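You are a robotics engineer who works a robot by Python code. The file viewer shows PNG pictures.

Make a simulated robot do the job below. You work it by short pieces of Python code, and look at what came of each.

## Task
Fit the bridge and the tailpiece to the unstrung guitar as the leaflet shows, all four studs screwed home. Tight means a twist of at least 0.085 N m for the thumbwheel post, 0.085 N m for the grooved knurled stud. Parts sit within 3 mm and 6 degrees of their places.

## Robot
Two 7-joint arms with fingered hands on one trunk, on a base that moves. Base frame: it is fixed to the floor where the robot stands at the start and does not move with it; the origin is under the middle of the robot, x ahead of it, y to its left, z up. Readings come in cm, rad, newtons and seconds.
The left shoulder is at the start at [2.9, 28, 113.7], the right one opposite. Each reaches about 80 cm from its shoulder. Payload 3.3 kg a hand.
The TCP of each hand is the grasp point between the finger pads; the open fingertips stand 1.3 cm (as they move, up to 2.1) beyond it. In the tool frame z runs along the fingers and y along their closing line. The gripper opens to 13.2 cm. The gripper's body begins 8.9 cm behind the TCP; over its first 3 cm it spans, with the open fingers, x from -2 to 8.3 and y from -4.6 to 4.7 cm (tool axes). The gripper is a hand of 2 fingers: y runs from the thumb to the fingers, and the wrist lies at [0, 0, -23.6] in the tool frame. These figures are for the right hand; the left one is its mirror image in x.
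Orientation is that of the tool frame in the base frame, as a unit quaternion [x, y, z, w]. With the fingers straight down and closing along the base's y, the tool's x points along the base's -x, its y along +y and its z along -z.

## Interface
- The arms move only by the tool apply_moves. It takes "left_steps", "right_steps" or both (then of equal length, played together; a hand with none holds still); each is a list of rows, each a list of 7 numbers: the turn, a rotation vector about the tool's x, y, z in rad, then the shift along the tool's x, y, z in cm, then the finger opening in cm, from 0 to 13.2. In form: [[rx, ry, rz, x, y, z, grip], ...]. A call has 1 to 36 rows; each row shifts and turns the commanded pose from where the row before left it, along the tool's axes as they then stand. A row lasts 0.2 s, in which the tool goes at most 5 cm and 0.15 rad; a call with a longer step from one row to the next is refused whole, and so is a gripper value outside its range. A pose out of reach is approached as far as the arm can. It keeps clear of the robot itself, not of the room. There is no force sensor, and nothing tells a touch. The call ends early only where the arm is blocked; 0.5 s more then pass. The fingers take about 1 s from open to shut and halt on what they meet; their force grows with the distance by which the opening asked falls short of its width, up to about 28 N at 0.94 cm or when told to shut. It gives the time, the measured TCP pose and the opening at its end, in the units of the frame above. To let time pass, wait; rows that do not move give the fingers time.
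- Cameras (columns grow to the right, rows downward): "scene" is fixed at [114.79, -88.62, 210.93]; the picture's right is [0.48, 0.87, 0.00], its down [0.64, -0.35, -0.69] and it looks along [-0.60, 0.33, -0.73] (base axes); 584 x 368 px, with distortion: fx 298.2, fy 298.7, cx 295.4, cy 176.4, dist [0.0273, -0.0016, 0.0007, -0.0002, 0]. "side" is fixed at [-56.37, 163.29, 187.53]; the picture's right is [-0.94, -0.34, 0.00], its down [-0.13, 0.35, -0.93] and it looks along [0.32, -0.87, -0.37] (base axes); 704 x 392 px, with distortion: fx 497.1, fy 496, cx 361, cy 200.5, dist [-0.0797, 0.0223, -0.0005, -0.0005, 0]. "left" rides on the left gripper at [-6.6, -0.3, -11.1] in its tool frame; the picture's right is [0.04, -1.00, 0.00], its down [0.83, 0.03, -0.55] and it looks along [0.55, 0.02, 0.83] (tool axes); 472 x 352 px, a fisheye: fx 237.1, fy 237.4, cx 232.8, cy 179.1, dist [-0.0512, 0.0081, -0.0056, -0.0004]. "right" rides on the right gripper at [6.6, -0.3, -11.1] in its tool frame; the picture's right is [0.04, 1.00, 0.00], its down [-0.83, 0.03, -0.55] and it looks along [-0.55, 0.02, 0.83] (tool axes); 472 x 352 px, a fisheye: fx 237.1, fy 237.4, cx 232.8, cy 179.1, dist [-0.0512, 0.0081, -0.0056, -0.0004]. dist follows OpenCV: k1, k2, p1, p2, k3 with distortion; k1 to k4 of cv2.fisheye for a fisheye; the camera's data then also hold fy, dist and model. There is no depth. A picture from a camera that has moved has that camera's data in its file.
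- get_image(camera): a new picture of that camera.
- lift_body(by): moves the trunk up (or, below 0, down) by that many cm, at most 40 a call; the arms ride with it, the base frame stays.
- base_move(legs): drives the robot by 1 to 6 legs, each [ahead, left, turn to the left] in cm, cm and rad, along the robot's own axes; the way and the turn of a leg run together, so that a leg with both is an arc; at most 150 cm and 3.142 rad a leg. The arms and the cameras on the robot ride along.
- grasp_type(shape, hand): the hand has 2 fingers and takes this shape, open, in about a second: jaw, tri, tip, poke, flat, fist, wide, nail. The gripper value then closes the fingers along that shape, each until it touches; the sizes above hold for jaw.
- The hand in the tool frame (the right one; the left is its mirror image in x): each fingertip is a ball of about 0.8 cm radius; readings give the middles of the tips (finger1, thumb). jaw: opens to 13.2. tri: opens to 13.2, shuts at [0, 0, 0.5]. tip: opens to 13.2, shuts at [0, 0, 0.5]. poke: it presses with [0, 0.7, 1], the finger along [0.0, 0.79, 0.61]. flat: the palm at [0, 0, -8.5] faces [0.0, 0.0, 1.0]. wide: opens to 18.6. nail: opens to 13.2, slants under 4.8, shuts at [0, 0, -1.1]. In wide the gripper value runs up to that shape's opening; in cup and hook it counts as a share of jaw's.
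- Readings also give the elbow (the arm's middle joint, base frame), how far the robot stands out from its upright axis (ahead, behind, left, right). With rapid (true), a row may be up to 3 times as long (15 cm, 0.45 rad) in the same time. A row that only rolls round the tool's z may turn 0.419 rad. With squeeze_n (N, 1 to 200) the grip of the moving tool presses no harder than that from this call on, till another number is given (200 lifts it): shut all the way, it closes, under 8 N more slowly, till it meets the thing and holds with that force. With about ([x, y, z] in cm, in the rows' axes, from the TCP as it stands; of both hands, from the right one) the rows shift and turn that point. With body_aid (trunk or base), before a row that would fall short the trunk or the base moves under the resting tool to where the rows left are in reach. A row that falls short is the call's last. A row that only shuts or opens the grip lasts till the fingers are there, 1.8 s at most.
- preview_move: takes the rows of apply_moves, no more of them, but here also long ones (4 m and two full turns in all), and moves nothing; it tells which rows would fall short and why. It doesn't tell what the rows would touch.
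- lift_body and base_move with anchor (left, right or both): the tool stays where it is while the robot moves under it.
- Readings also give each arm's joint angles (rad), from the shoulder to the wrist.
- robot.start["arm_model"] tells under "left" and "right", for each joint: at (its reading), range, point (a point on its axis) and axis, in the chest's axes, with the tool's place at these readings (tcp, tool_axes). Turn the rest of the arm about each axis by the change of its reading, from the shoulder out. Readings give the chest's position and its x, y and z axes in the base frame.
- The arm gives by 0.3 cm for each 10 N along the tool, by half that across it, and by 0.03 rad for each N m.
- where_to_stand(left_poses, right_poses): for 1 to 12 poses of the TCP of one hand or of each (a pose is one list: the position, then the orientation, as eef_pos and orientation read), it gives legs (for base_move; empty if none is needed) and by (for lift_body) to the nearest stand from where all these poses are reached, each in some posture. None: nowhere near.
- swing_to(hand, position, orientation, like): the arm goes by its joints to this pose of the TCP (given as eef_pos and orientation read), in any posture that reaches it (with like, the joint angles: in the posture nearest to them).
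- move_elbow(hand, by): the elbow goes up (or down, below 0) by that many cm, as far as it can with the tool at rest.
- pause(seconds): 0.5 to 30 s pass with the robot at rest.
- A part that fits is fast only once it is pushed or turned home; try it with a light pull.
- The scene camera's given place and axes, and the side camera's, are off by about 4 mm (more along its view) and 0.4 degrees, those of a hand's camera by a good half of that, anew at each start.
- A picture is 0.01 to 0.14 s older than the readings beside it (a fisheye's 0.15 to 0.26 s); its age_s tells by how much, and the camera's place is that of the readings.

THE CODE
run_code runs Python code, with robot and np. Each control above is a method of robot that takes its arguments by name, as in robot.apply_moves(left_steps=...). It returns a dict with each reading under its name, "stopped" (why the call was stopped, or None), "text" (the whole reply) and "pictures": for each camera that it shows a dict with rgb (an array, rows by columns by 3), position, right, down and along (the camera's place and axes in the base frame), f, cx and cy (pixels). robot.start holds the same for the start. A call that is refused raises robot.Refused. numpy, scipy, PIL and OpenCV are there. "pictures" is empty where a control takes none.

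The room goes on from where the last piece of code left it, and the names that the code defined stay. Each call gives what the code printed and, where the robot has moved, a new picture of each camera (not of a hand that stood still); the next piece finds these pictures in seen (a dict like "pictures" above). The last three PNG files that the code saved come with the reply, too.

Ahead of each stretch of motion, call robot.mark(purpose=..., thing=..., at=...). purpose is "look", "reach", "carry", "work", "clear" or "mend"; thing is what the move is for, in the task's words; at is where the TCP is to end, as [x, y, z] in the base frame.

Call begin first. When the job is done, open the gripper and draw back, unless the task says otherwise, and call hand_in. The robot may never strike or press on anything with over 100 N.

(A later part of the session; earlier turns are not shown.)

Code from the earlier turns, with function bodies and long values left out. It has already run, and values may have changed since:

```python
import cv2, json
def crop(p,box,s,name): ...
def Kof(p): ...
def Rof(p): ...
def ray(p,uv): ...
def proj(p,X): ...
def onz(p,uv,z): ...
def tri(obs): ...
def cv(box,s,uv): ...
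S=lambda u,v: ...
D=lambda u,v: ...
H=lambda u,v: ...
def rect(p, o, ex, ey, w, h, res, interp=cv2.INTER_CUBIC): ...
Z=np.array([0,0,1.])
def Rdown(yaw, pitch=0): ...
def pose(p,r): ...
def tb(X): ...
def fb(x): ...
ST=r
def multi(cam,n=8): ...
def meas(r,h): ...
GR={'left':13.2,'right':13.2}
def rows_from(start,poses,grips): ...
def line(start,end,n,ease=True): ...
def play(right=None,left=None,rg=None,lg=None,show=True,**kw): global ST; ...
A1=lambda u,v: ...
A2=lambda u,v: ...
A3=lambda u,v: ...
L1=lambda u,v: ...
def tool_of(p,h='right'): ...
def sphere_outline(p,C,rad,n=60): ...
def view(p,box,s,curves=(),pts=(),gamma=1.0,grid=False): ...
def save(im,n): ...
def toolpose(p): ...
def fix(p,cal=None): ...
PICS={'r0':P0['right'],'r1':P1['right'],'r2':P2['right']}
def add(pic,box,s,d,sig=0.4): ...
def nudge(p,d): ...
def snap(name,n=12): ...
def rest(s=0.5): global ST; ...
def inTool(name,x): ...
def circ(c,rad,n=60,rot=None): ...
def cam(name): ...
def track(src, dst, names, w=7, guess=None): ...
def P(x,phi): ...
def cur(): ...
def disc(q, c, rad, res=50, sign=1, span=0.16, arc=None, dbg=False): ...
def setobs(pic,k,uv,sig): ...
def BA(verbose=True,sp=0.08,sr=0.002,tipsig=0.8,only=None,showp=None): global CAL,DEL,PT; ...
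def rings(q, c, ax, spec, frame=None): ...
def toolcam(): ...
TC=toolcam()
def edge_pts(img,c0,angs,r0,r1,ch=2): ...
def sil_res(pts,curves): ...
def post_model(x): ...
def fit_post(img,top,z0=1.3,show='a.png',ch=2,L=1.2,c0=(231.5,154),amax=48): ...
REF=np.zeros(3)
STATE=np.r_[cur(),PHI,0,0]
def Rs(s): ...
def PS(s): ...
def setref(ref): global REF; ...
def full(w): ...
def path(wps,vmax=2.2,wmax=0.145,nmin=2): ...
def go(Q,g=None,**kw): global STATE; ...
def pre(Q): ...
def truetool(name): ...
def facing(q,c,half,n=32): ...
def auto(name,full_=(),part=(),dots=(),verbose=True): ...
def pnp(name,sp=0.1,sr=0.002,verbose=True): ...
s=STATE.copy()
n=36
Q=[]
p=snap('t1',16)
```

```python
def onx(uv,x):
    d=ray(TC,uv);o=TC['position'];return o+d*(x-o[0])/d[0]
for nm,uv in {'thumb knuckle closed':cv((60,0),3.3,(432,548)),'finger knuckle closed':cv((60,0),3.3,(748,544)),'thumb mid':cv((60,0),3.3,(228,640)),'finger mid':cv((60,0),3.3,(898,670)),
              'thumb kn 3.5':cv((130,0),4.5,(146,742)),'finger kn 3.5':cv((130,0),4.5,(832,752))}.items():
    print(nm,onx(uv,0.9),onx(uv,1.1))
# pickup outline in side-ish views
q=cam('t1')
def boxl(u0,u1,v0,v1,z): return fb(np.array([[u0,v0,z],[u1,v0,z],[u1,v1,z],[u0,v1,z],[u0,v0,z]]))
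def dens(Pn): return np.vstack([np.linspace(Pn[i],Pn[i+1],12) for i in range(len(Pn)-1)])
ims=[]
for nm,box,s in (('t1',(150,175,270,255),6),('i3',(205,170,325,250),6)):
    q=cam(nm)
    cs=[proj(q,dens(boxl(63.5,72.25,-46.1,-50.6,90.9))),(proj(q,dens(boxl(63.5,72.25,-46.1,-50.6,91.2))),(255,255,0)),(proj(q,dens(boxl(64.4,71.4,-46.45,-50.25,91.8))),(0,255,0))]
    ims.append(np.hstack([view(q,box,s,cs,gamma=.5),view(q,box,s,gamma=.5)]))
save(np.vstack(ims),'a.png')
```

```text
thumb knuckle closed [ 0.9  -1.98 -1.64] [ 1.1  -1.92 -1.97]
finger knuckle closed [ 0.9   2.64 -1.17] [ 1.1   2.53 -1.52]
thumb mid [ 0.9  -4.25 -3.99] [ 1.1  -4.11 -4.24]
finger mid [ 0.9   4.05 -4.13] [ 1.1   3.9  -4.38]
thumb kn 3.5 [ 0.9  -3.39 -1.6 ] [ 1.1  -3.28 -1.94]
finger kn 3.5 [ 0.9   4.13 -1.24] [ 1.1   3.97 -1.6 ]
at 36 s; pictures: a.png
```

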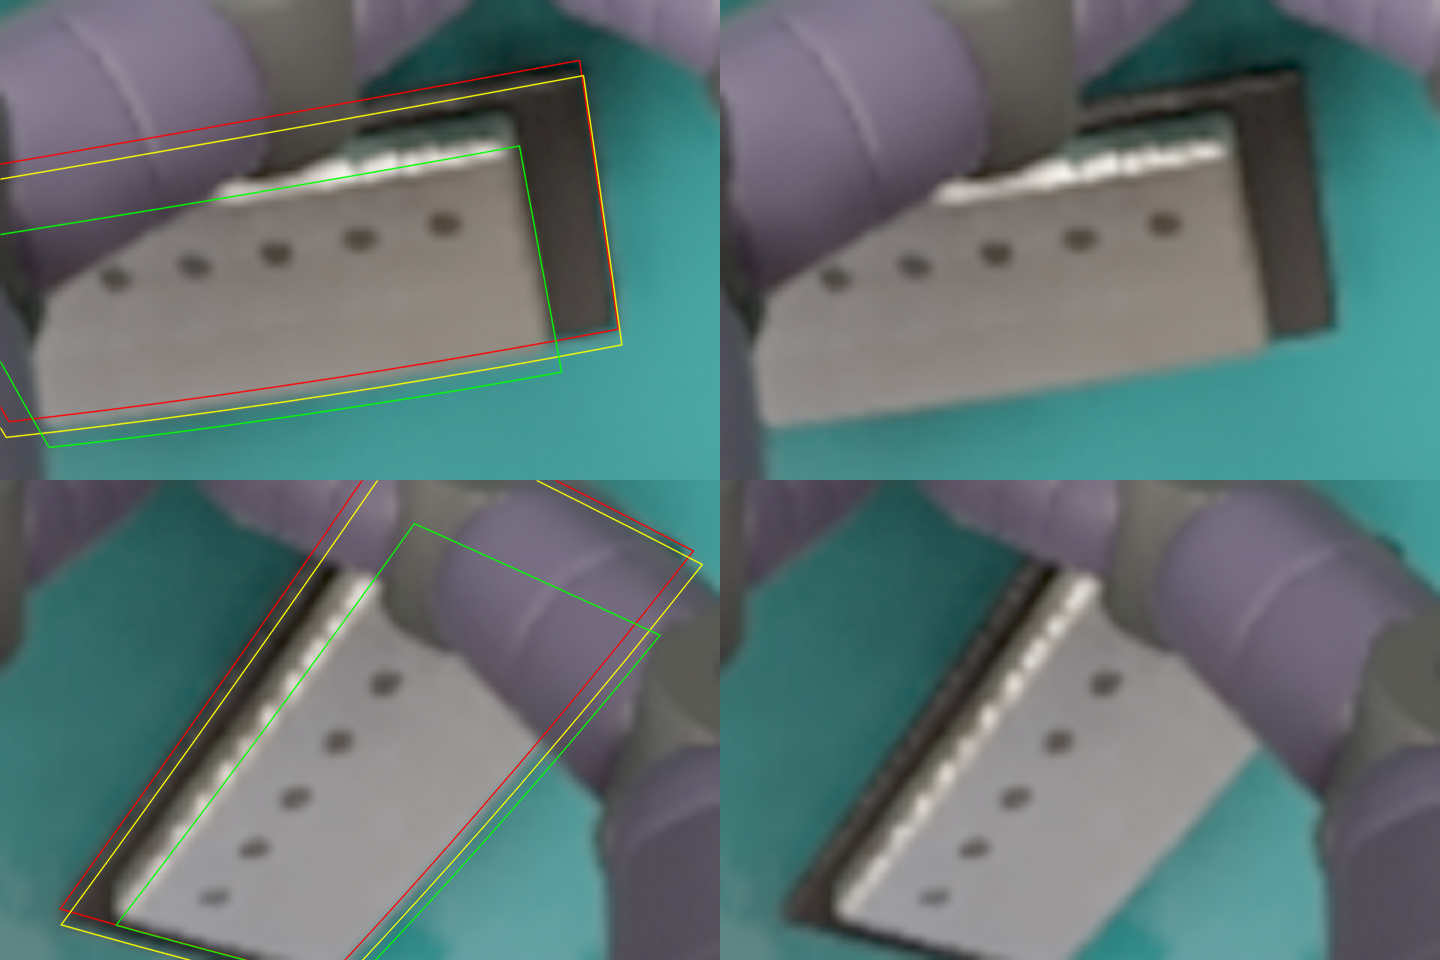

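```python
setref([0,0,0]);print(STATE)
s=STATE.copy()
AX=np.array([71.72,-43.32]);ZW=92.16
Q=[s.copy(),np.r_[AX,s[2]+0.1,s[3],0,0],np.r_[AX,92.4,s[3]+0.14,0,0],np.r_[AX,ZW,s[3]+0.28,0,0]]
def rolls(s0,phi1,z1=None,step=0.415):
    n=int(np.ceil(abs(phi1-s0[3])/step));z1=s0[2] if z1 is None else z1
    return [np.r_[s0[:2],s0[2]+(z1-s0[2])*i/n,s0[3]+(phi1-s0[3])*i/n,s0[4:]] for i in range(1,n+1)]
Q+=rolls(Q[-1],3.62)
r=go(Q,g=2.3);rest()
p=snap('u1',16)
auto('u1',['sf','pn'],[],['d2','d3','d4','d5','d6'],verbose=False)
pnp('u1');print(PT['pf'])
q=cam('u1');c=fb(PT['pf']+[0,0,.81])
save(np.hstack([view(q,(182,122,284,186),6,rings(q,c,Z,[(0,.9),(-.4,.9),(0,.2),(1.2,.2)]),gamma=.6),view(p,(182,122,284,186),6,gamma=.6)]),'b.png')
print(ST['text'])
```

```text
[ 71.7  -43.25  92.63  -1.76  -0.09   0.  ]
right t 40.5 cmd [ 71.72 -43.32  92.16] meas [ 71.38 -43.19  92.32] drot [2. 0. 5.] open 2.29 tips [[0.01, 2.04, 0.44], [0.01, -2.05, 0.48]] j [2.304, 0.674, -2.435, 1.538, -1.19, 0.529, -2.885]
rest t 41.0 meas [ 71.39 -43.19  92.32] -cmd [-0.33  0.13  0.16] open 2.29 tips [[0.01, 2.04, 0.44], [0.01, -2.05, 0.48]] j7 -2.882
u1 tool [ 71.58 -43.17  92.35] -cmd [-0.14  0.15  0.19] drot [ 3.9 -2.6  1.7]
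u1 6 pts cost 1.2 ref true [ 71.59 -43.15  92.46] true-cmd [-0.13  0.17  0.3 ] drot [ 3.6 -2.7  1.5]
[ 71.59 -43.2   90.91]
time: 41.0
left_eef_pos: [85.52, 27.74, 101.73]
left_orientation: [0.004, 0.707, -0.005, 0.707]
left_opening: 13.17
left_shape: jaw
left_fingertips: [[-0.03, 7.43, 0.48], [-0.06, -7.5, 0.53]]
left_joint angles: [1.885, 0.257, -2.557, 1.759, 0.698, -1.15, -2.876]
left_elbow: [50.1, 43.23, 119.18]
right_eef_pos: [79.61, -24.98, 92.32]
right_orientation: [0.936, 0.352, 0.001, -0.002]
right_opening: 2.29
right_shape: jaw
right_fingertips: [[0.01, 2.04, 0.44], [0.01, -2.05, 0.48]]
right_joint angles: [2.304, 0.674, -2.435, 1.538, -1.19, 0.529, -2.882]
right_elbow: [60.75, -34.89, 127.18]
trunk travel left (down, up): [-41.9, 34.2]
robot x, y, heading: [28.38, 2.96, 0.243]
stands out: [65.2, 29.4, 40.5, 52.5]
chest position: [29.4, 3.12, 113.69]
chest axes: [[0.9694, 0.2405, -0.0488], [-0.2407, 0.9706, 0.0009], [0.0476, 0.0109, 0.9988]]
at 41 s; pictures: scene, right, left, side, b.png
```

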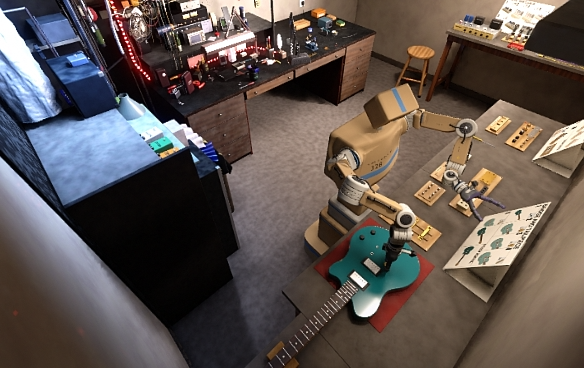

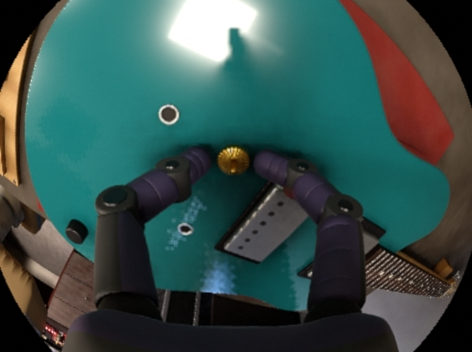

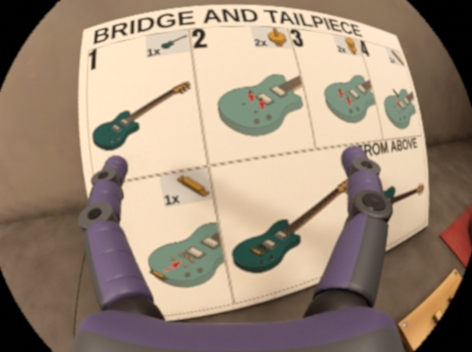

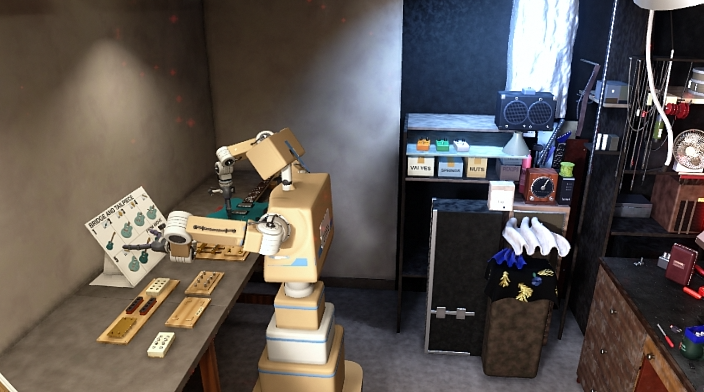

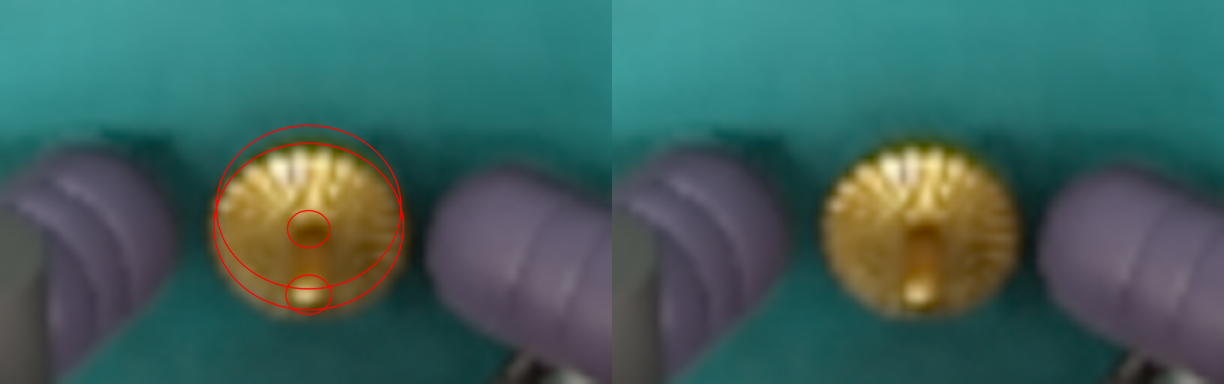

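```python
def stroke(z0,z1,phi1=-2.15,sq=18,xy=None):
    s=STATE.copy();s[2]=z0
    if xy is not None: s[:2]=xy
    Q=[];g=[]
    if np.linalg.norm(s-STATE)>1e-6: Q.append(s.copy());g.append(GR['right'])
    Q+=[s.copy()];g+=[0.0]
    Rr=rolls(s,phi1,z1);Q+=Rr;g+=[0.0]*len(Rr)
    try: return go(Q,g=g,squeeze_n=sq)
    except robot.Refused as e:
        print('refused',e)
r=stroke(92.03,91.92,xy=[71.72,-43.35])
```

```text
right t 45.4 cmd [ 71.72 -43.35  91.92] meas [ 71.53 -43.27  92.19] drot [ 3.  3. -5.] open 1.29 tips [[-0.02, 1.44, 0.47], [-0.11, -1.37, 0.39]] j [2.18, 0.735, -2.199, 1.477, -1.382, 0.429, 2.81]
at 45 s; pictures: scene, right, side
```

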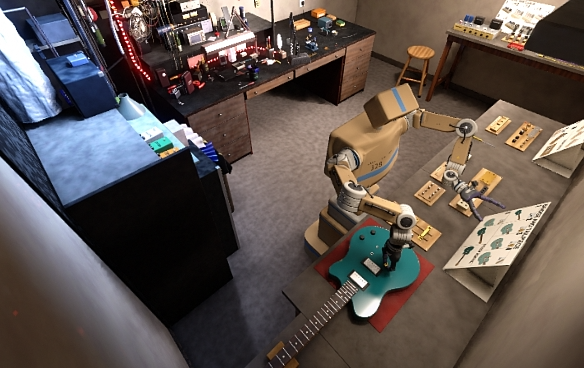

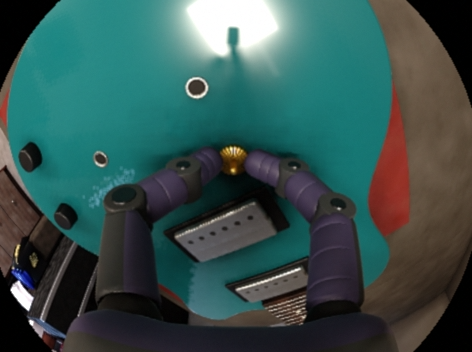

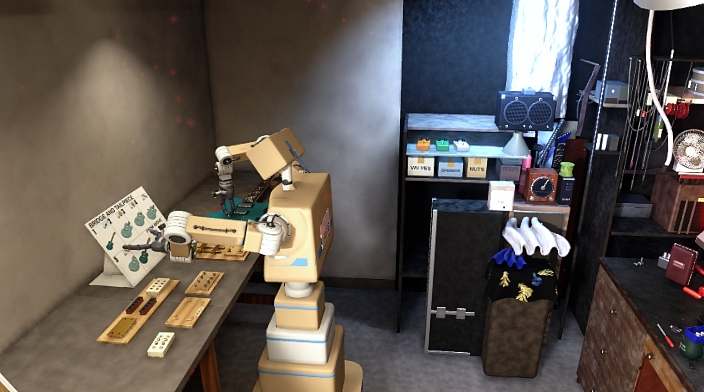

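```python
pg=multi('right',10)
def unwind(z,phi=3.62,op=2.3):
    s=STATE.copy()
    Q=[s.copy()]+rolls(s,phi,z)
    return go(Q,g=op)
def wheel_h(name,k,h0,rad=0.9,show='b.png',extra=None):
    # height of a flat round top on the axis of bushing k, from its far and side edges
    q=cam(name);c=PT[k]+[0,0,h0]
    arc=facing(q,c,np.radians(75),40)+np.pi
    img=q['rgb'].astype(float);g=img[...,0]-img[...,2]
    qq=dict(q);qq['rgb']=np.repeat(np.clip(128+g,0,255).astype(np.uint8)[...,None],3,2)
    for it in range(3):
        px,cc,r2,e=disc(qq,c,rad,sign=-1,arc=np.r_[arc,arc[0]-np.linspace(.05,.5,8),arc[-1]+np.linspace(.05,.5,8)],span=0.12)
        d=tb(ray(q,px));o=tb(q['position'])
        s=((PT[k]-o)[:2]@d[:2])/(d[:2]@d[:2]);X=o+s*d;c=PT[k]+[0,0,X[2]-PT[k][2]]
    print(name,'top height',round(X[2]-PT[k][2],3),'side offset',(X-PT[k])[:2],'r',round(r2,3),'rms',round(e,3))
    return X[2]-PT[k][2]
unwind(92.03);rest()
p=snap('u2',16)
auto('u2',['sf','pn'],[],['d2','d3','d4','d5','d6'],verbose=False)
pnp('u2')
wheel_h('u1','pf',.85);h=wheel_h('u2','pf',.75)
q=cam('u2');c=fb(PT['pf']+[0,0,h])
save(np.vstack([np.hstack([view(q,(182,122,284,186),6,rings(q,c,Z,[(0,.9),(-.4,.9),(0,.2),(1.2,.2)]),gamma=.6),view(p,(182,122,284,186),6,gamma=.6)]),np.hstack([view(pg,(182,122,284,186),6,gamma=.6),view(PICS['u1'],(182,122,284,186),6,gamma=.6)])]),'b.png')
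```

```text
right t 49.6 cmd [ 71.72 -43.35  92.03] meas [ 71.45 -43.24  92.21] drot [ 2. -4.  1.] open 2.23 tips [[-0.03, 1.94, 0.58], [-0.02, -2.04, 0.52]] j [2.302, 0.674, -2.438, 1.538, -1.187, 0.529, -2.88]
rest t 50.1 meas [ 71.43 -43.23  92.17] -cmd [-0.29  0.12  0.14] open 2.41 tips [[-0.01, 2.03, 0.53], [-0.02, -2.04, 0.52]] j7 -2.878
u2 tool [ 71.55 -43.27  92.33] -cmd [-0.17  0.08  0.3 ] drot [ 2.8 -1.  -3.5]
u2 6 pts cost 2.5 ref true [ 71.6  -43.2   92.32] true-cmd [-0.12  0.15  0.29] drot [ 3.3 -1.7 -2.9]
u1 top height 0.931 side offset [ 0.01 -0.01] r 0.903 rms 0.041
u2 top height 0.828 side offset [ 0.01 -0.01] r 0.893 rms 0.027
at 50 s; pictures: scene, right, side, b.png
```

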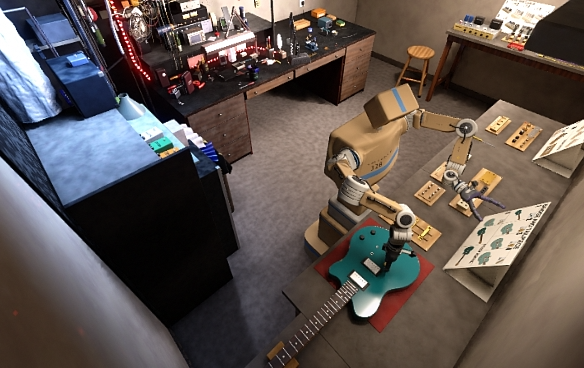

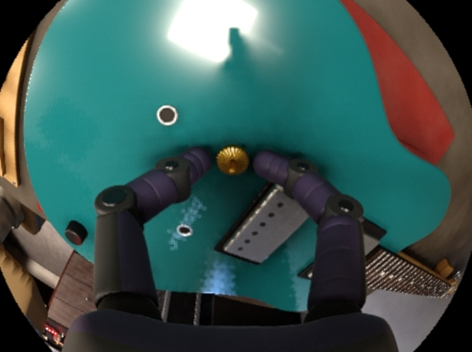

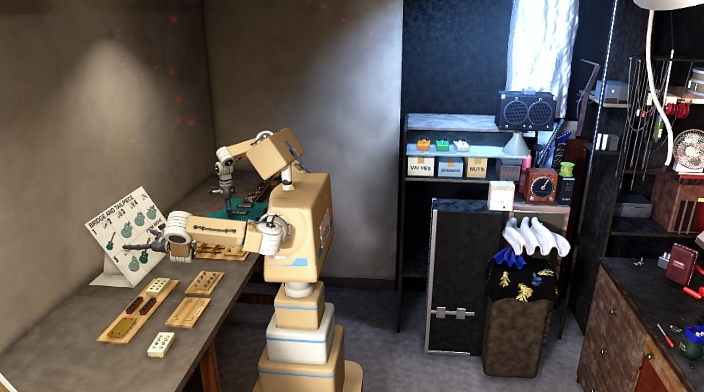

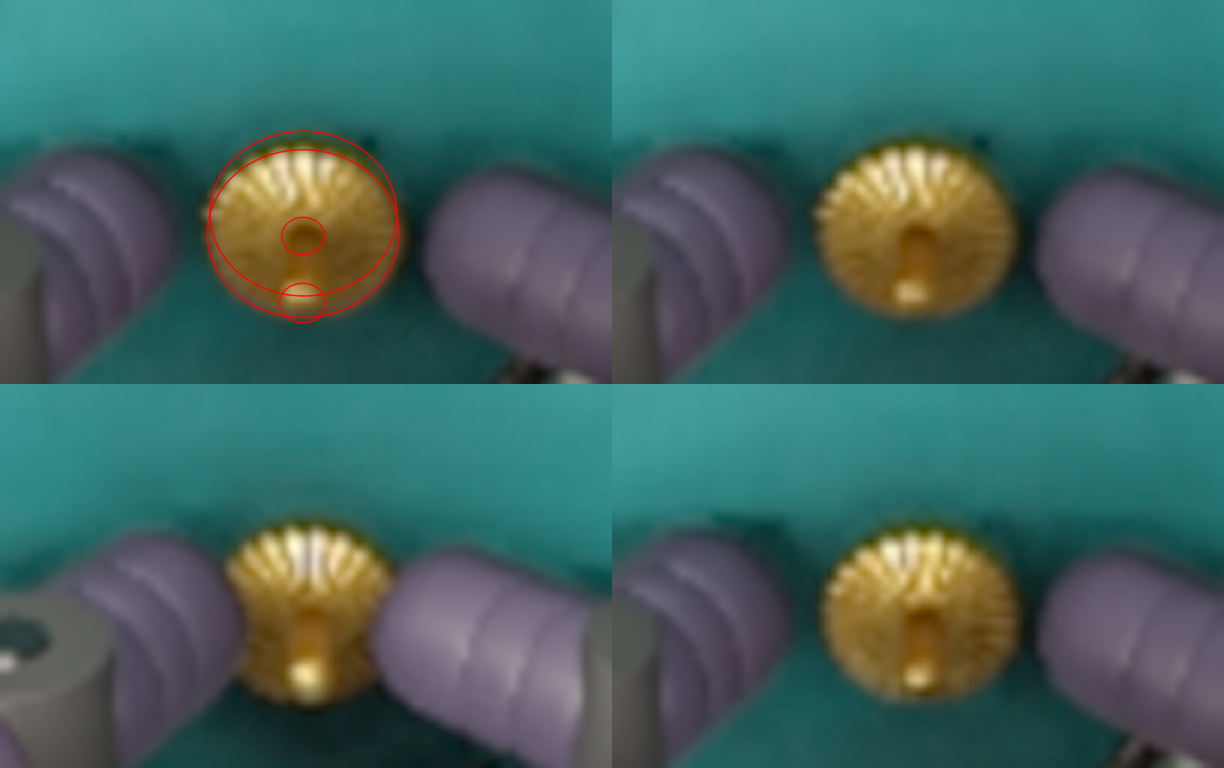

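```python
def pnp2(name,full_,dots,part=()):
    auto(name,full_,part,dots,verbose=False)
    return pnp(name,sp=0.1,sr=np.array([0.002,0.002,0.01]))
for nm in ('u3','u4'):
    stroke(92.03,91.93)
    unwind(92.03)
    p=snap(nm,16);pnp2(nm,['sf','pn'],['d2','d3','d4','d5','d6'])
    h=wheel_h(nm,'pf',h-.1)
save(np.hstack([view(PICS[k],(182,122,284,186),6,gamma=.6) for k in ('u3','u4')]),'b.png')
```

```text
right t 54.2 cmd [ 71.72 -43.35  91.93] meas [ 71.68 -43.04  92.44] drot [-1. -3.  3.] open 1.36 tips [[0.02, 1.01, 0.38], [0.01, -0.78, 0.21]] j [2.182, 0.733, -2.183, 1.475, -1.4, 0.422, 2.801]
right t 58.3 cmd [ 71.72 -43.35  92.03] meas [ 71.52 -43.23  92.24] drot [ 2. -2.  1.] open 2.48 tips [[-0.01, 2.04, 0.49], [0.01, -2.05, 0.45]] j [2.314, 0.663, -2.466, 1.539, -1.162, 0.541, -2.873]
u3 tool [ 71.61 -43.29  92.23] -cmd [-0.11  0.06  0.2 ] drot [ 2.6  1.3 -0.5]
Traceback (most recent call last):
  File "code48", line 8, in <module>
    p=snap(nm,16);pnp2(nm,['sf','pn'],['d2','d3','d4','d5','d6'])
                  ~~~~^^^^^^^^^^^^^^^^^^^^^^^^^^^^^^^^^^^^^^^^^^^
  File "code48", line 4, in pnp2
    return pnp(name,sp=0.1,sr=np.array([0.002,0.002,0.01]))
  File "code39", line 5, in pnp
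    X=fb(np.array([o[0] for o in ob]));uv=np.array([o[1] for o in ob]);sg=np.array([o[2] for o in ob])[:,None]
  File "code5", line 4, in fb
    def fb(x): return np.array(x,float)@B
                      ~~~~~~~~~~~~~~~~~^~
ValueError: matmul: Input operand 1 has a mismatch in its core dimension 0, with gufunc signature (n?,k),(k,m?)->(n?,m?) (size 3 is different from 0)
at 58 s; pictures: scene, left, side
```

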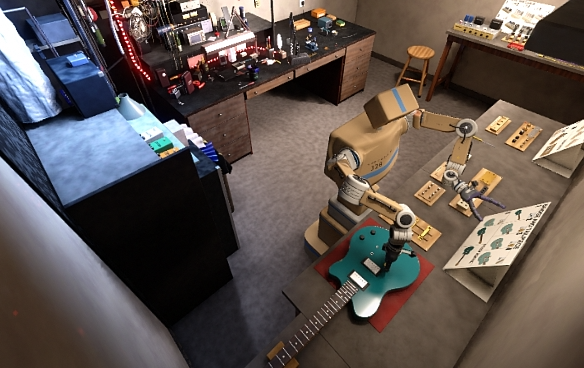

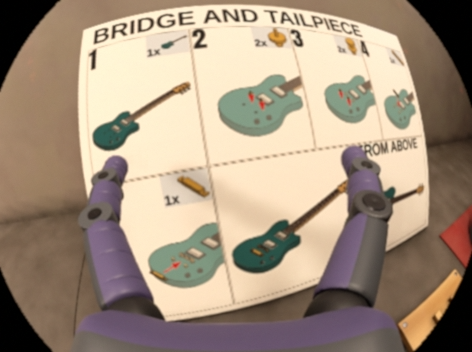

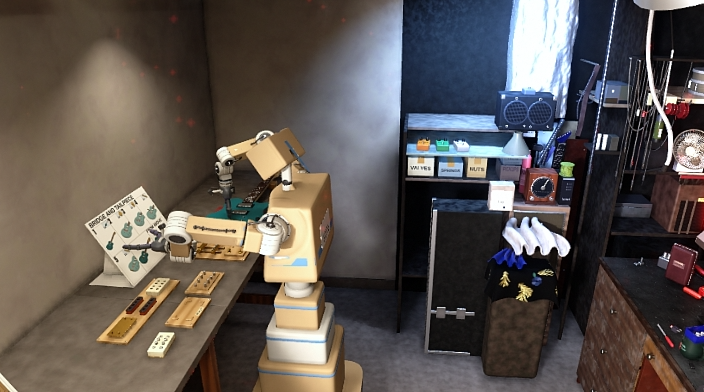

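```python
save(np.hstack([view(PICS['u2'],(100,60,340,280),2.5,gamma=.8),view(PICS['u3'],(100,60,340,280),2.5,gamma=.8)]),'a.png')
rest()
p=snap('u3',16)
save(np.hstack([view(PICS['u2'],(100,60,340,280),2.5,gamma=.8),view(PICS['u3'],(100,60,340,280),2.5,gamma=.8)]),'b.png')
auto('u3',['sf','pn'],[],['d2','d3','d4','d5','d6'])
```

```text
rest t 58.8 meas [ 71.53 -43.23  92.24] -cmd [-0.19  0.12  0.21] open 2.48 tips [[-0.01, 2.04, 0.49], [0.01, -2.05, 0.45]] j7 -2.868
u3 tool [ 71.6  -43.26  92.32] -cmd [-0.12  0.09  0.29] drot [ 2.3 -0.8 -3.8]
sf [-0.   -0.03  0.  ] 0.448 0.01
pn [-0.02  0.01  0.  ] 0.39 0.029
d2 [-0.01 -0.03  0.  ] 0.188 0.011
d3 [ 0.   -0.02  0.  ] 0.183 0.007
d4 [-0.03 -0.03  0.  ] 0.185 0.019
d5 [-0.01 -0.03  0.  ] 0.186 0.019
d6 [-0.   -0.02  0.  ] 0.176 0.013
at 59 s; pictures: scene, left, side, a.png, b.png
```

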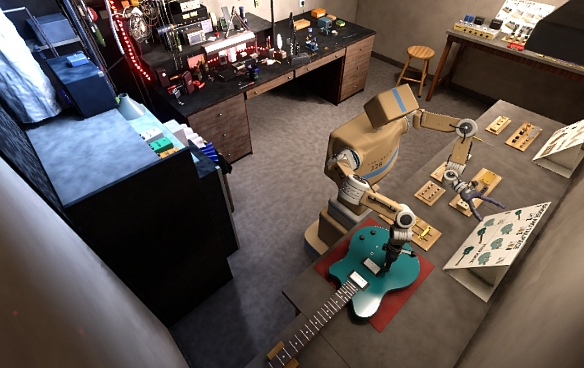

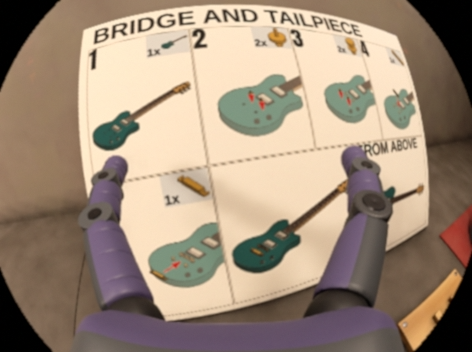

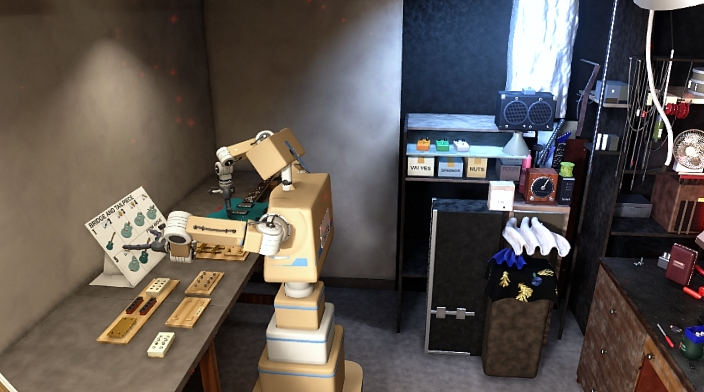

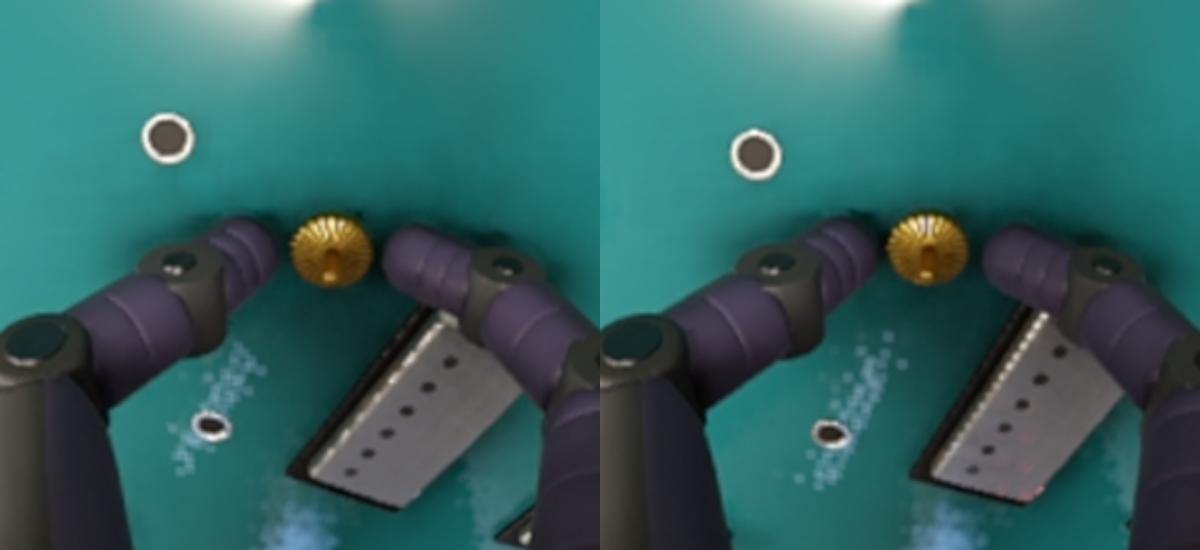

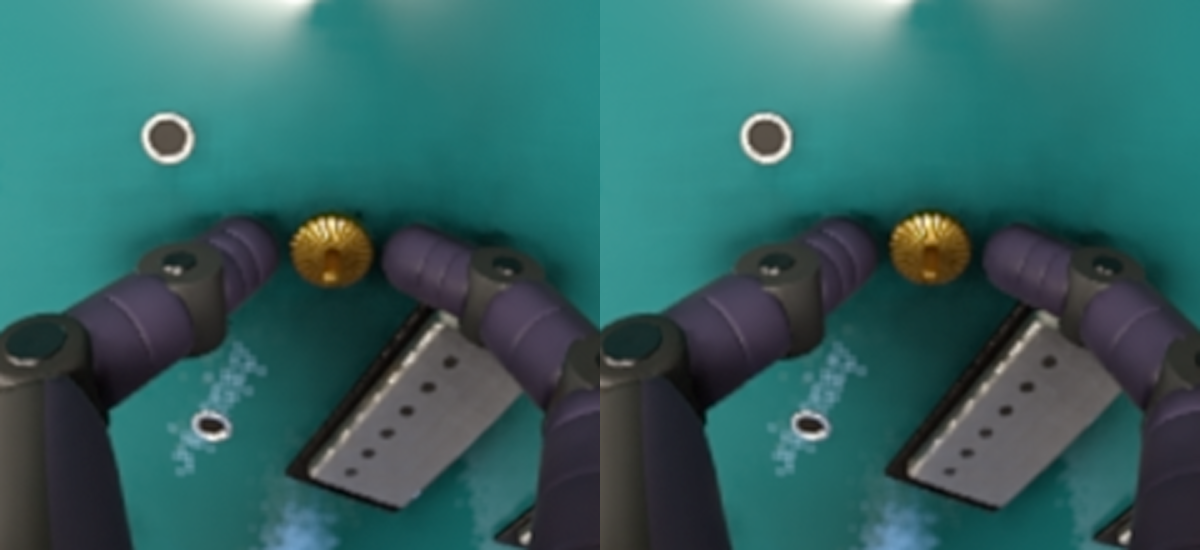

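```python
pnp('u3');h=wheel_h('u3','pf',.72)
save(np.hstack([view(PICS[k],(207,135,257,185),8,gamma=.6) for k in ('u1','u2','u3')]),'b.png')
```

```text
u3 7 pts cost 5.1 ref true [ 71.6  -43.23  92.31] true-cmd [-0.12  0.12  0.28] drot [ 1.7 -1.  -2. ]
u3 top height 0.72 side offset [ 0.01 -0.01] r 0.895 rms 0.025
at 59 s; pictures: b.png
```

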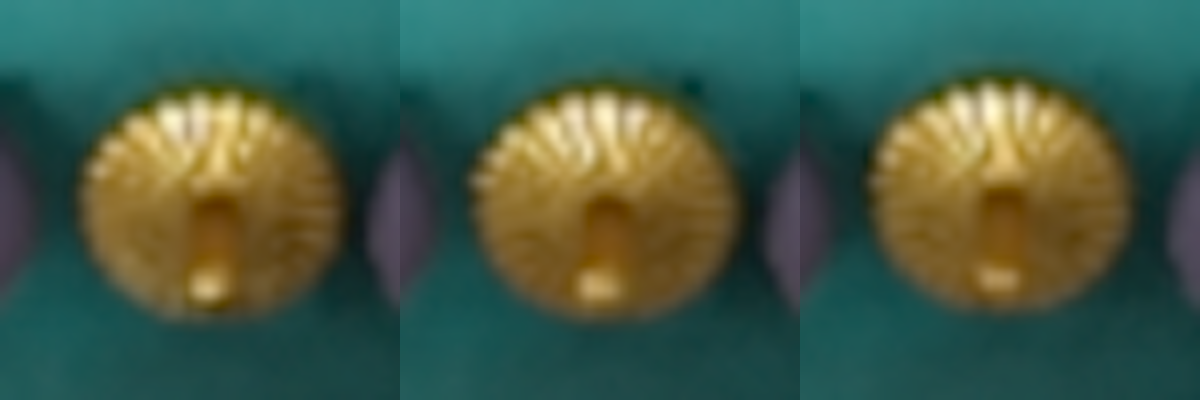

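```python
def stroke(z0,z1,z2=None,phi1=-2.15,sq=18,xy=None,step=0.415):
    s=STATE.copy();s[2]=z0
    if xy is not None: s[:2]=xy
    Q=[];g=[]
    if np.linalg.norm(s-STATE)>0.04: Q.append(s.copy());g.append(GR['right'])
    else: s=STATE.copy()
    Q+=[s.copy()];g+=[0.0]
    Rr=rolls(s,phi1,None,step);z2=z1 if z2 is None else z2
    for i,a in enumerate(Rr): a[2]=np.interp(i+1,[0,3,len(Rr)],[s[2],z1,z2])
    Q+=Rr;g+=[0.0]*len(Rr)
    return go(Q,g=g,squeeze_n=sq)
for nm in ('u4','u5'):
    stroke(92.03,91.88,91.78,sq=12)
    unwind(92.03);rest()
    p=snap(nm,16);pnp2(nm,['sf','pn'],['d2','d3','d4','d5','d6'])
    h=wheel_h(nm,'pf',h-.1)
save(np.hstack([view(PICS[k],(207,135,257,185),8,gamma=.6) for k in ('u3','u4','u5')]),'b.png')
```

```text
right t 62.8 cmd [ 71.72 -43.35  91.78] meas [ 71.7  -43.3   92.41] drot [ 1. -4.  4.] open 1.33 tips [[-0.06, 1.06, 0.26], [0.03, -0.88, 0.2]] j [2.187, 0.731, -2.204, 1.478, -1.375, 0.429, 2.808]
right t 66.9 cmd [ 71.72 -43.35  92.03] meas [ 71.55 -43.22  92.23] drot [ 2.  0. -1.] open 2.33 tips [[0.06, 1.99, 0.52], [-0.03, -2.0, 0.35]] j [2.32, 0.658, -2.475, 1.545, -1.157, 0.545, -2.866]
rest t 67.4 meas [ 71.49 -43.23  92.2 ] -cmd [-0.23  0.12  0.17] open 2.33 tips [[0.06, 1.99, 0.52], [-0.03, -2.0, 0.35]] j7 -2.866
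u4 tool [ 71.42 -43.12  92.31] -cmd [-0.3   0.23  0.28] drot [-0.1 -1.3 -0.6]
u4 7 pts cost 3.3 ref true [ 71.58 -43.21  92.35] true-cmd [-0.14  0.14  0.32] drot [-0.5 -1.2 -0.6]
u4 top height 0.632 side offset [ 0.01 -0.02] r 0.884 rms 0.039
right t 71.0 cmd [ 71.72 -43.35  91.78] meas [ 71.82 -43.03  92.55] drot [ -2. -12.   1.] open 1.0 tips [[0.07, 1.0, 0.38], [0.02, -0.95, 0.27]] j [2.178, 0.738, -2.182, 1.484, -1.388, 0.414, 2.812]
right t 75.1 cmd [ 71.72 -43.35  92.03] meas [ 71.6  -43.22  92.35] drot [0. 0. 3.] open 2.3 tips [[0.04, 1.96, 0.5], [0.0, -2.05, 0.48]] j [2.304, 0.661, -2.456, 1.534, -1.173, 0.538, -2.878]
rest t 75.6 meas [ 71.58 -43.24  92.34] -cmd [-0.14  0.11  0.31] open 2.3 tips [[0.04, 1.96, 0.5], [0.0, -2.05, 0.48]] j7 -2.875
u5 tool [ 71.65 -43.32  92.44] -cmd [-0.07  0.03  0.41] drot [ 0.5  2.6 -1.7]
u5 7 pts cost 6.8 ref true [ 71.62 -43.21  92.35] true-cmd [-0.1   0.14  0.32] drot [-0.7  2.1  0.4]
u5 top height 0.57 side offset [ 0.01 -0.01] r 0.888 rms 0.025
at 76 s; pictures: scene, side, b.png
```

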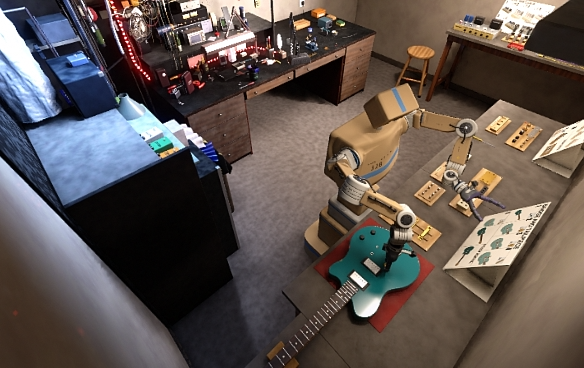

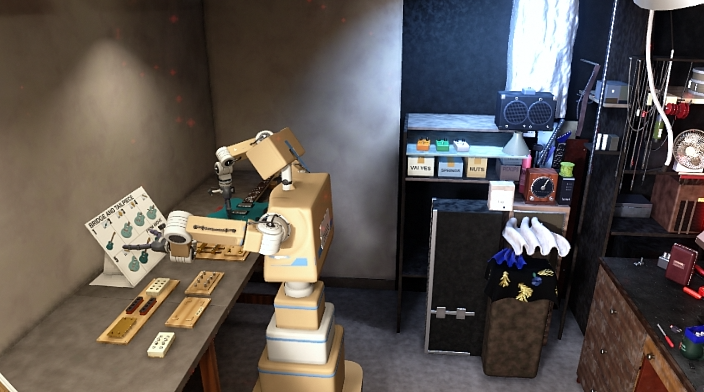

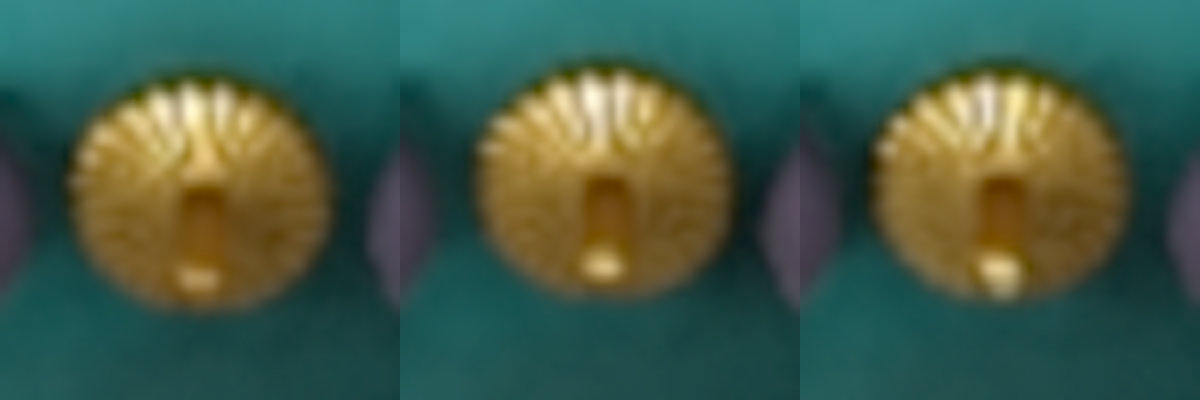

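```python
s=STATE.copy();s[2]=91.80
r=go([s,s],g=[2.3,0.0],squeeze_n=15);rest()
p=snap('k1',16);pnp2('k1',['sf','pn'],['d2','d3','d4','d5','d6'])
save(np.hstack([view(PICS[k],(182,122,284,186),6,gamma=.6) for k in ('u5','k1')]),'b.png')
```

```text
right t 76.7 cmd [ 71.72 -43.35  91.8 ] meas [ 71.52 -43.23  92.14] drot [-0.  2. -1.] open 1.46 tips [[-0.03, 1.38, 0.52], [-0.01, -1.33, 0.38]] j [2.302, 0.663, -2.454, 1.536, -1.173, 0.534, -2.871]
rest t 77.2 meas [ 71.52 -43.22  92.14] -cmd [-0.2   0.13  0.34] open 1.4 tips [[-0.03, 1.38, 0.52], [-0.01, -1.33, 0.38]] j7 -2.871
k1 tool [ 71.69 -43.26  92.3 ] -cmd [-0.03  0.09  0.5 ] drot [-0.6  2.2 -2.2]
k1 7 pts cost 3.3 ref true [ 71.6  -43.19  92.27] true-cmd [-0.12  0.16  0.47] drot [-1.2  0.5 -2.5]
at 77 s; pictures: scene, right, side, b.png
```

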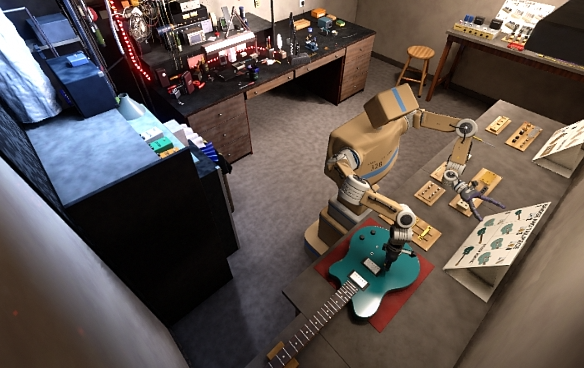

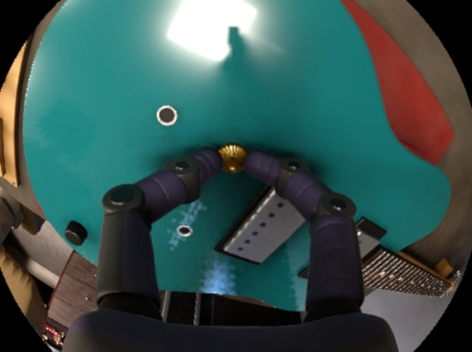

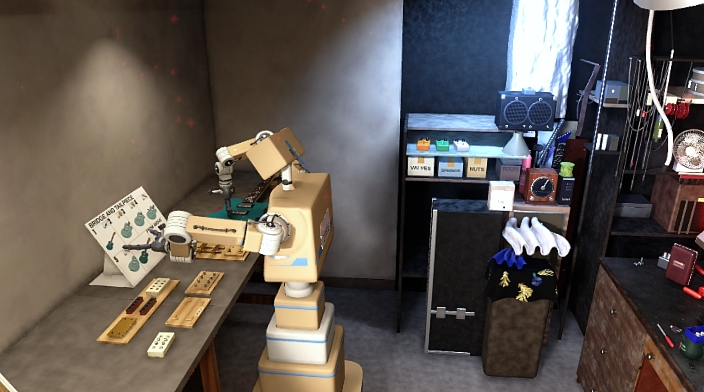

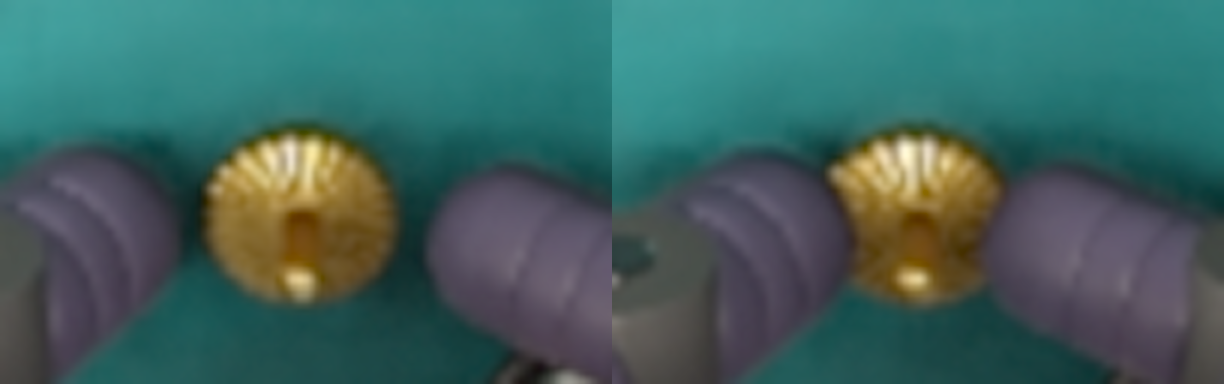

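```python
def unwrap(name,k,h,r0,r1,n=720):
    q=cam(name);c=PT[k]+[0,0,h];th=np.linspace(0,2*np.pi,n,endpoint=False);rr=np.linspace(r0,r1,24)
    X=c+np.stack([np.cos(th)[None]*rr[:,None],np.sin(th)[None]*rr[:,None],0*th[None]*rr[:,None]],-1)
    uv=proj(q,fb(X.reshape(-1,3))).reshape(len(rr),n,2).astype(np.float32)
    return cv2.remap(q['rgb'],uv[...,0],uv[...,1],cv2.INTER_CUBIC)
s=STATE.copy()
Q=[s+[0,0,-.1,-.08,0,0],s+[0,0,-.17,-.19,0,0],s+[0,0,-.2,-.29,0,0]]
r=go(Q);rest()
p=snap('k2',16);pnp2('k2',['sf','pn'],['d2','d3','d4','d5','d6'])
save(np.hstack([view(PICS[k],(182,122,284,186),6,gamma=.6) for k in ('k1','k2')]),'b.png')
ims=[cv2.resize(np.roll(unwrap(k,'pf',hh,.4,.92),270,1),None,fx=1.8,fy=3) for k,hh in (('u4',.63),('u5',.57),('k1',.57),('k2',.57))]
save(np.vstack(ims),'a.png')
```

```text
right t 78.1 cmd [ 71.72 -43.35  91.6 ] meas [ 71.65 -43.36  92.2 ] drot [-0. -6.  3.] open 1.44 tips [[-0.03, 1.38, 0.52], [-0.03, -1.26, 0.44]] j [2.279, 0.682, -2.402, 1.531, -1.215, 0.508, -2.601]
rest t 78.6 meas [ 71.65 -43.36  92.2 ] -cmd [-0.07 -0.01  0.6 ] open 1.44 tips [[-0.03, 1.38, 0.52], [-0.03, -1.26, 0.44]] j7 -2.601
k2 tool [ 71.8  -43.12  92.19] -cmd [0.08 0.23 0.59] drot [-0.5 -4.3  0.1]
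k2 6 pts cost 3.4 ref true [ 71.67 -43.16  92.25] true-cmd [-0.05  0.19  0.65] drot [-0.7 -4.3  0.9]
at 79 s; pictures: scene, right, side, b.png, a.png
```

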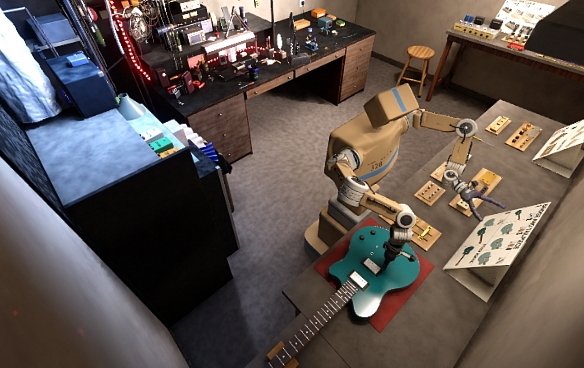

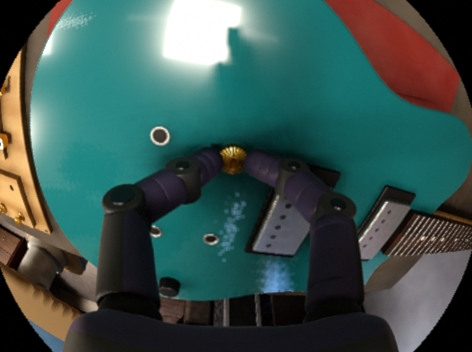

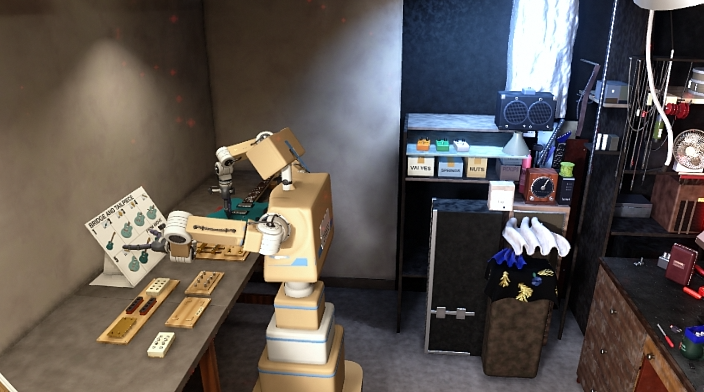

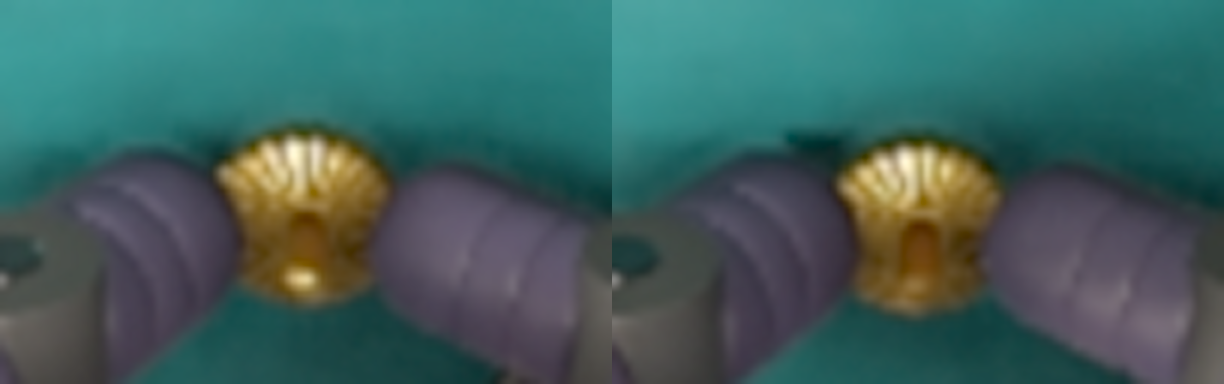

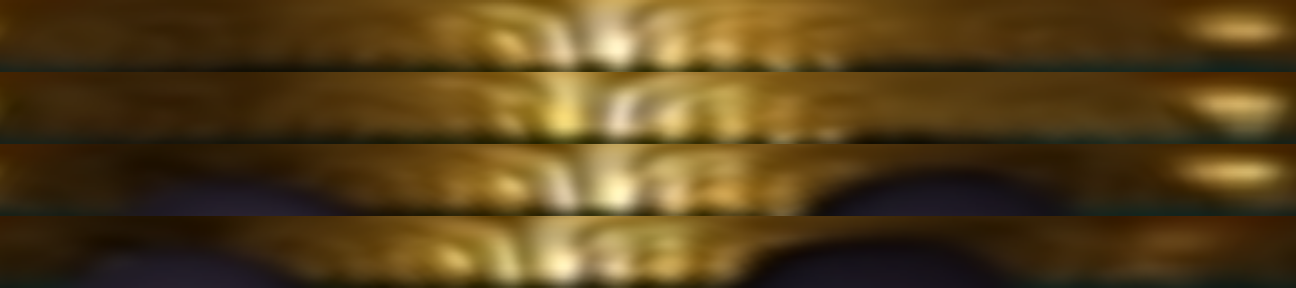

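```python
from scipy.ndimage import gaussian_filter1d
def phase(name,k,h,r0=.68,r1=.86,N=24,half=50):
    q=cam(name);im=unwrap(name,k,h,r0,r1).astype(float).mean(2).mean(0)
    th=np.linspace(0,2*np.pi,720,endpoint=False);a=facing(q,PT[k],0,1)[0]
    d=np.angle(np.exp(1j*(th-a)));w=np.where(np.abs(d)<np.radians(half),np.cos(d/np.radians(half)*np.pi/2)**2,0)
    hp=im-gaussian_filter1d(im,15,mode='wrap')
    z=(hp*w*np.exp(1j*N*th)).sum()/w.sum()
    return np.angle(z)/N,abs(z)
for k,hh in (('u1',.93),('u2',.83),('u3',.72),('u4',.63),('u5',.57),('k1',.57),('k2',.57)):
    print(k,np.round(phase(k,'pf',hh),3).tolist(),[round(phase(k,'pf',hh,N=n)[1],1) for n in (20,22,23,24,25,26,28)])
```

```text
u1 [0.099, 13.691] [np.float64(7.9), np.float64(12.9), np.float64(13.9), np.float64(13.7), np.float64(12.4), np.float64(10.3), np.float64(5.3)]
u2 [-0.019, 15.82] [np.float64(13.3), np.float64(16.5), np.float64(16.7), np.float64(15.8), np.float64(13.9), np.float64(11.2), np.float64(5.2)]
u3 [0.06, 16.464] [np.float64(12.7), np.float64(16.6), np.float64(17.2), np.float64(16.5), np.float64(14.6), np.float64(11.9), np.float64(5.7)]
u4 [0.101, 15.823] [np.float64(10.9), np.float64(14.8), np.float64(15.8), np.float64(15.8), np.float64(14.7), np.float64(12.7), np.float64(7.1)]
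u5 [0.116, 16.014] [np.float64(11.0), np.float64(15.5), np.float64(16.4), np.float64(16.0), np.float64(14.5), np.float64(12.2), np.float64(6.7)]
k1 [0.11, 16.688] [np.float64(12.1), np.float64(16.2), np.float64(17.0), np.float64(16.7), np.float64(15.2), np.float64(12.9), np.float64(6.9)]
k2 [0.1, 16.021] [np.float64(10.4), np.float64(14.8), np.float64(15.9), np.float64(16.0), np.float64(15.0), np.float64(12.9), np.float64(7.2)]
at 79 s; pictures: none, as the robot has not moved
```

```python
s=STATE.copy()
Q=[s+[-.02,-.01,0,-.13,0,0],s+[-.04,-.02,0,-.26,0,0],s+[-.05,-.03,0,-.393,0,0]]
r=go(Q);rest()
p=snap('k3',24);pnp2('k3',['sf','pn','sn'],['d2','d3','d4','d5','d6'])
print(phase('k3','pf',.57))
save(np.hstack([view(PICS[k],(182,122,284,186),6,gamma=.6) for k in ('k2','k3')]),'b.png')
ims=[cv2.resize(np.roll(unwrap(k,'pf',hh,.4,.92),270,1),None,fx=1.8,fy=3) for k,hh in (('k1',.57),('k2',.57),('k3',.57))]
save(np.vstack(ims),'a.png')
```

```text
right t 79.6 cmd [ 71.67 -43.38  91.6 ] meas [ 71.56 -43.15  92.18] drot [ 5. -3.  1.] open 1.45 tips [[-0.03, 1.38, 0.52], [-0.03, -1.26, 0.44]] j [2.246, 0.707, -2.332, 1.515, -1.272, 0.482, -2.234]
rest t 80.1 meas [ 71.56 -43.14  92.18] -cmd [-0.11  0.24  0.58] open 1.45 tips [[-0.03, 1.38, 0.52], [-0.03, -1.26, 0.44]] j7 -2.236
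k3 tool [ 71.49 -43.19  92.27] -cmd [-0.18  0.19  0.67] drot [ 4.6 -0.6  0.6]
k3 3 pts cost 1.1 ref true [ 71.53 -43.18  92.25] true-cmd [-0.14  0.2   0.65] drot [5.  0.1 0.2]
(np.float64(0.0920225471347128), np.float64(11.41563100748228))
at 80 s; pictures: scene, right, left, side, b.png, a.png
```

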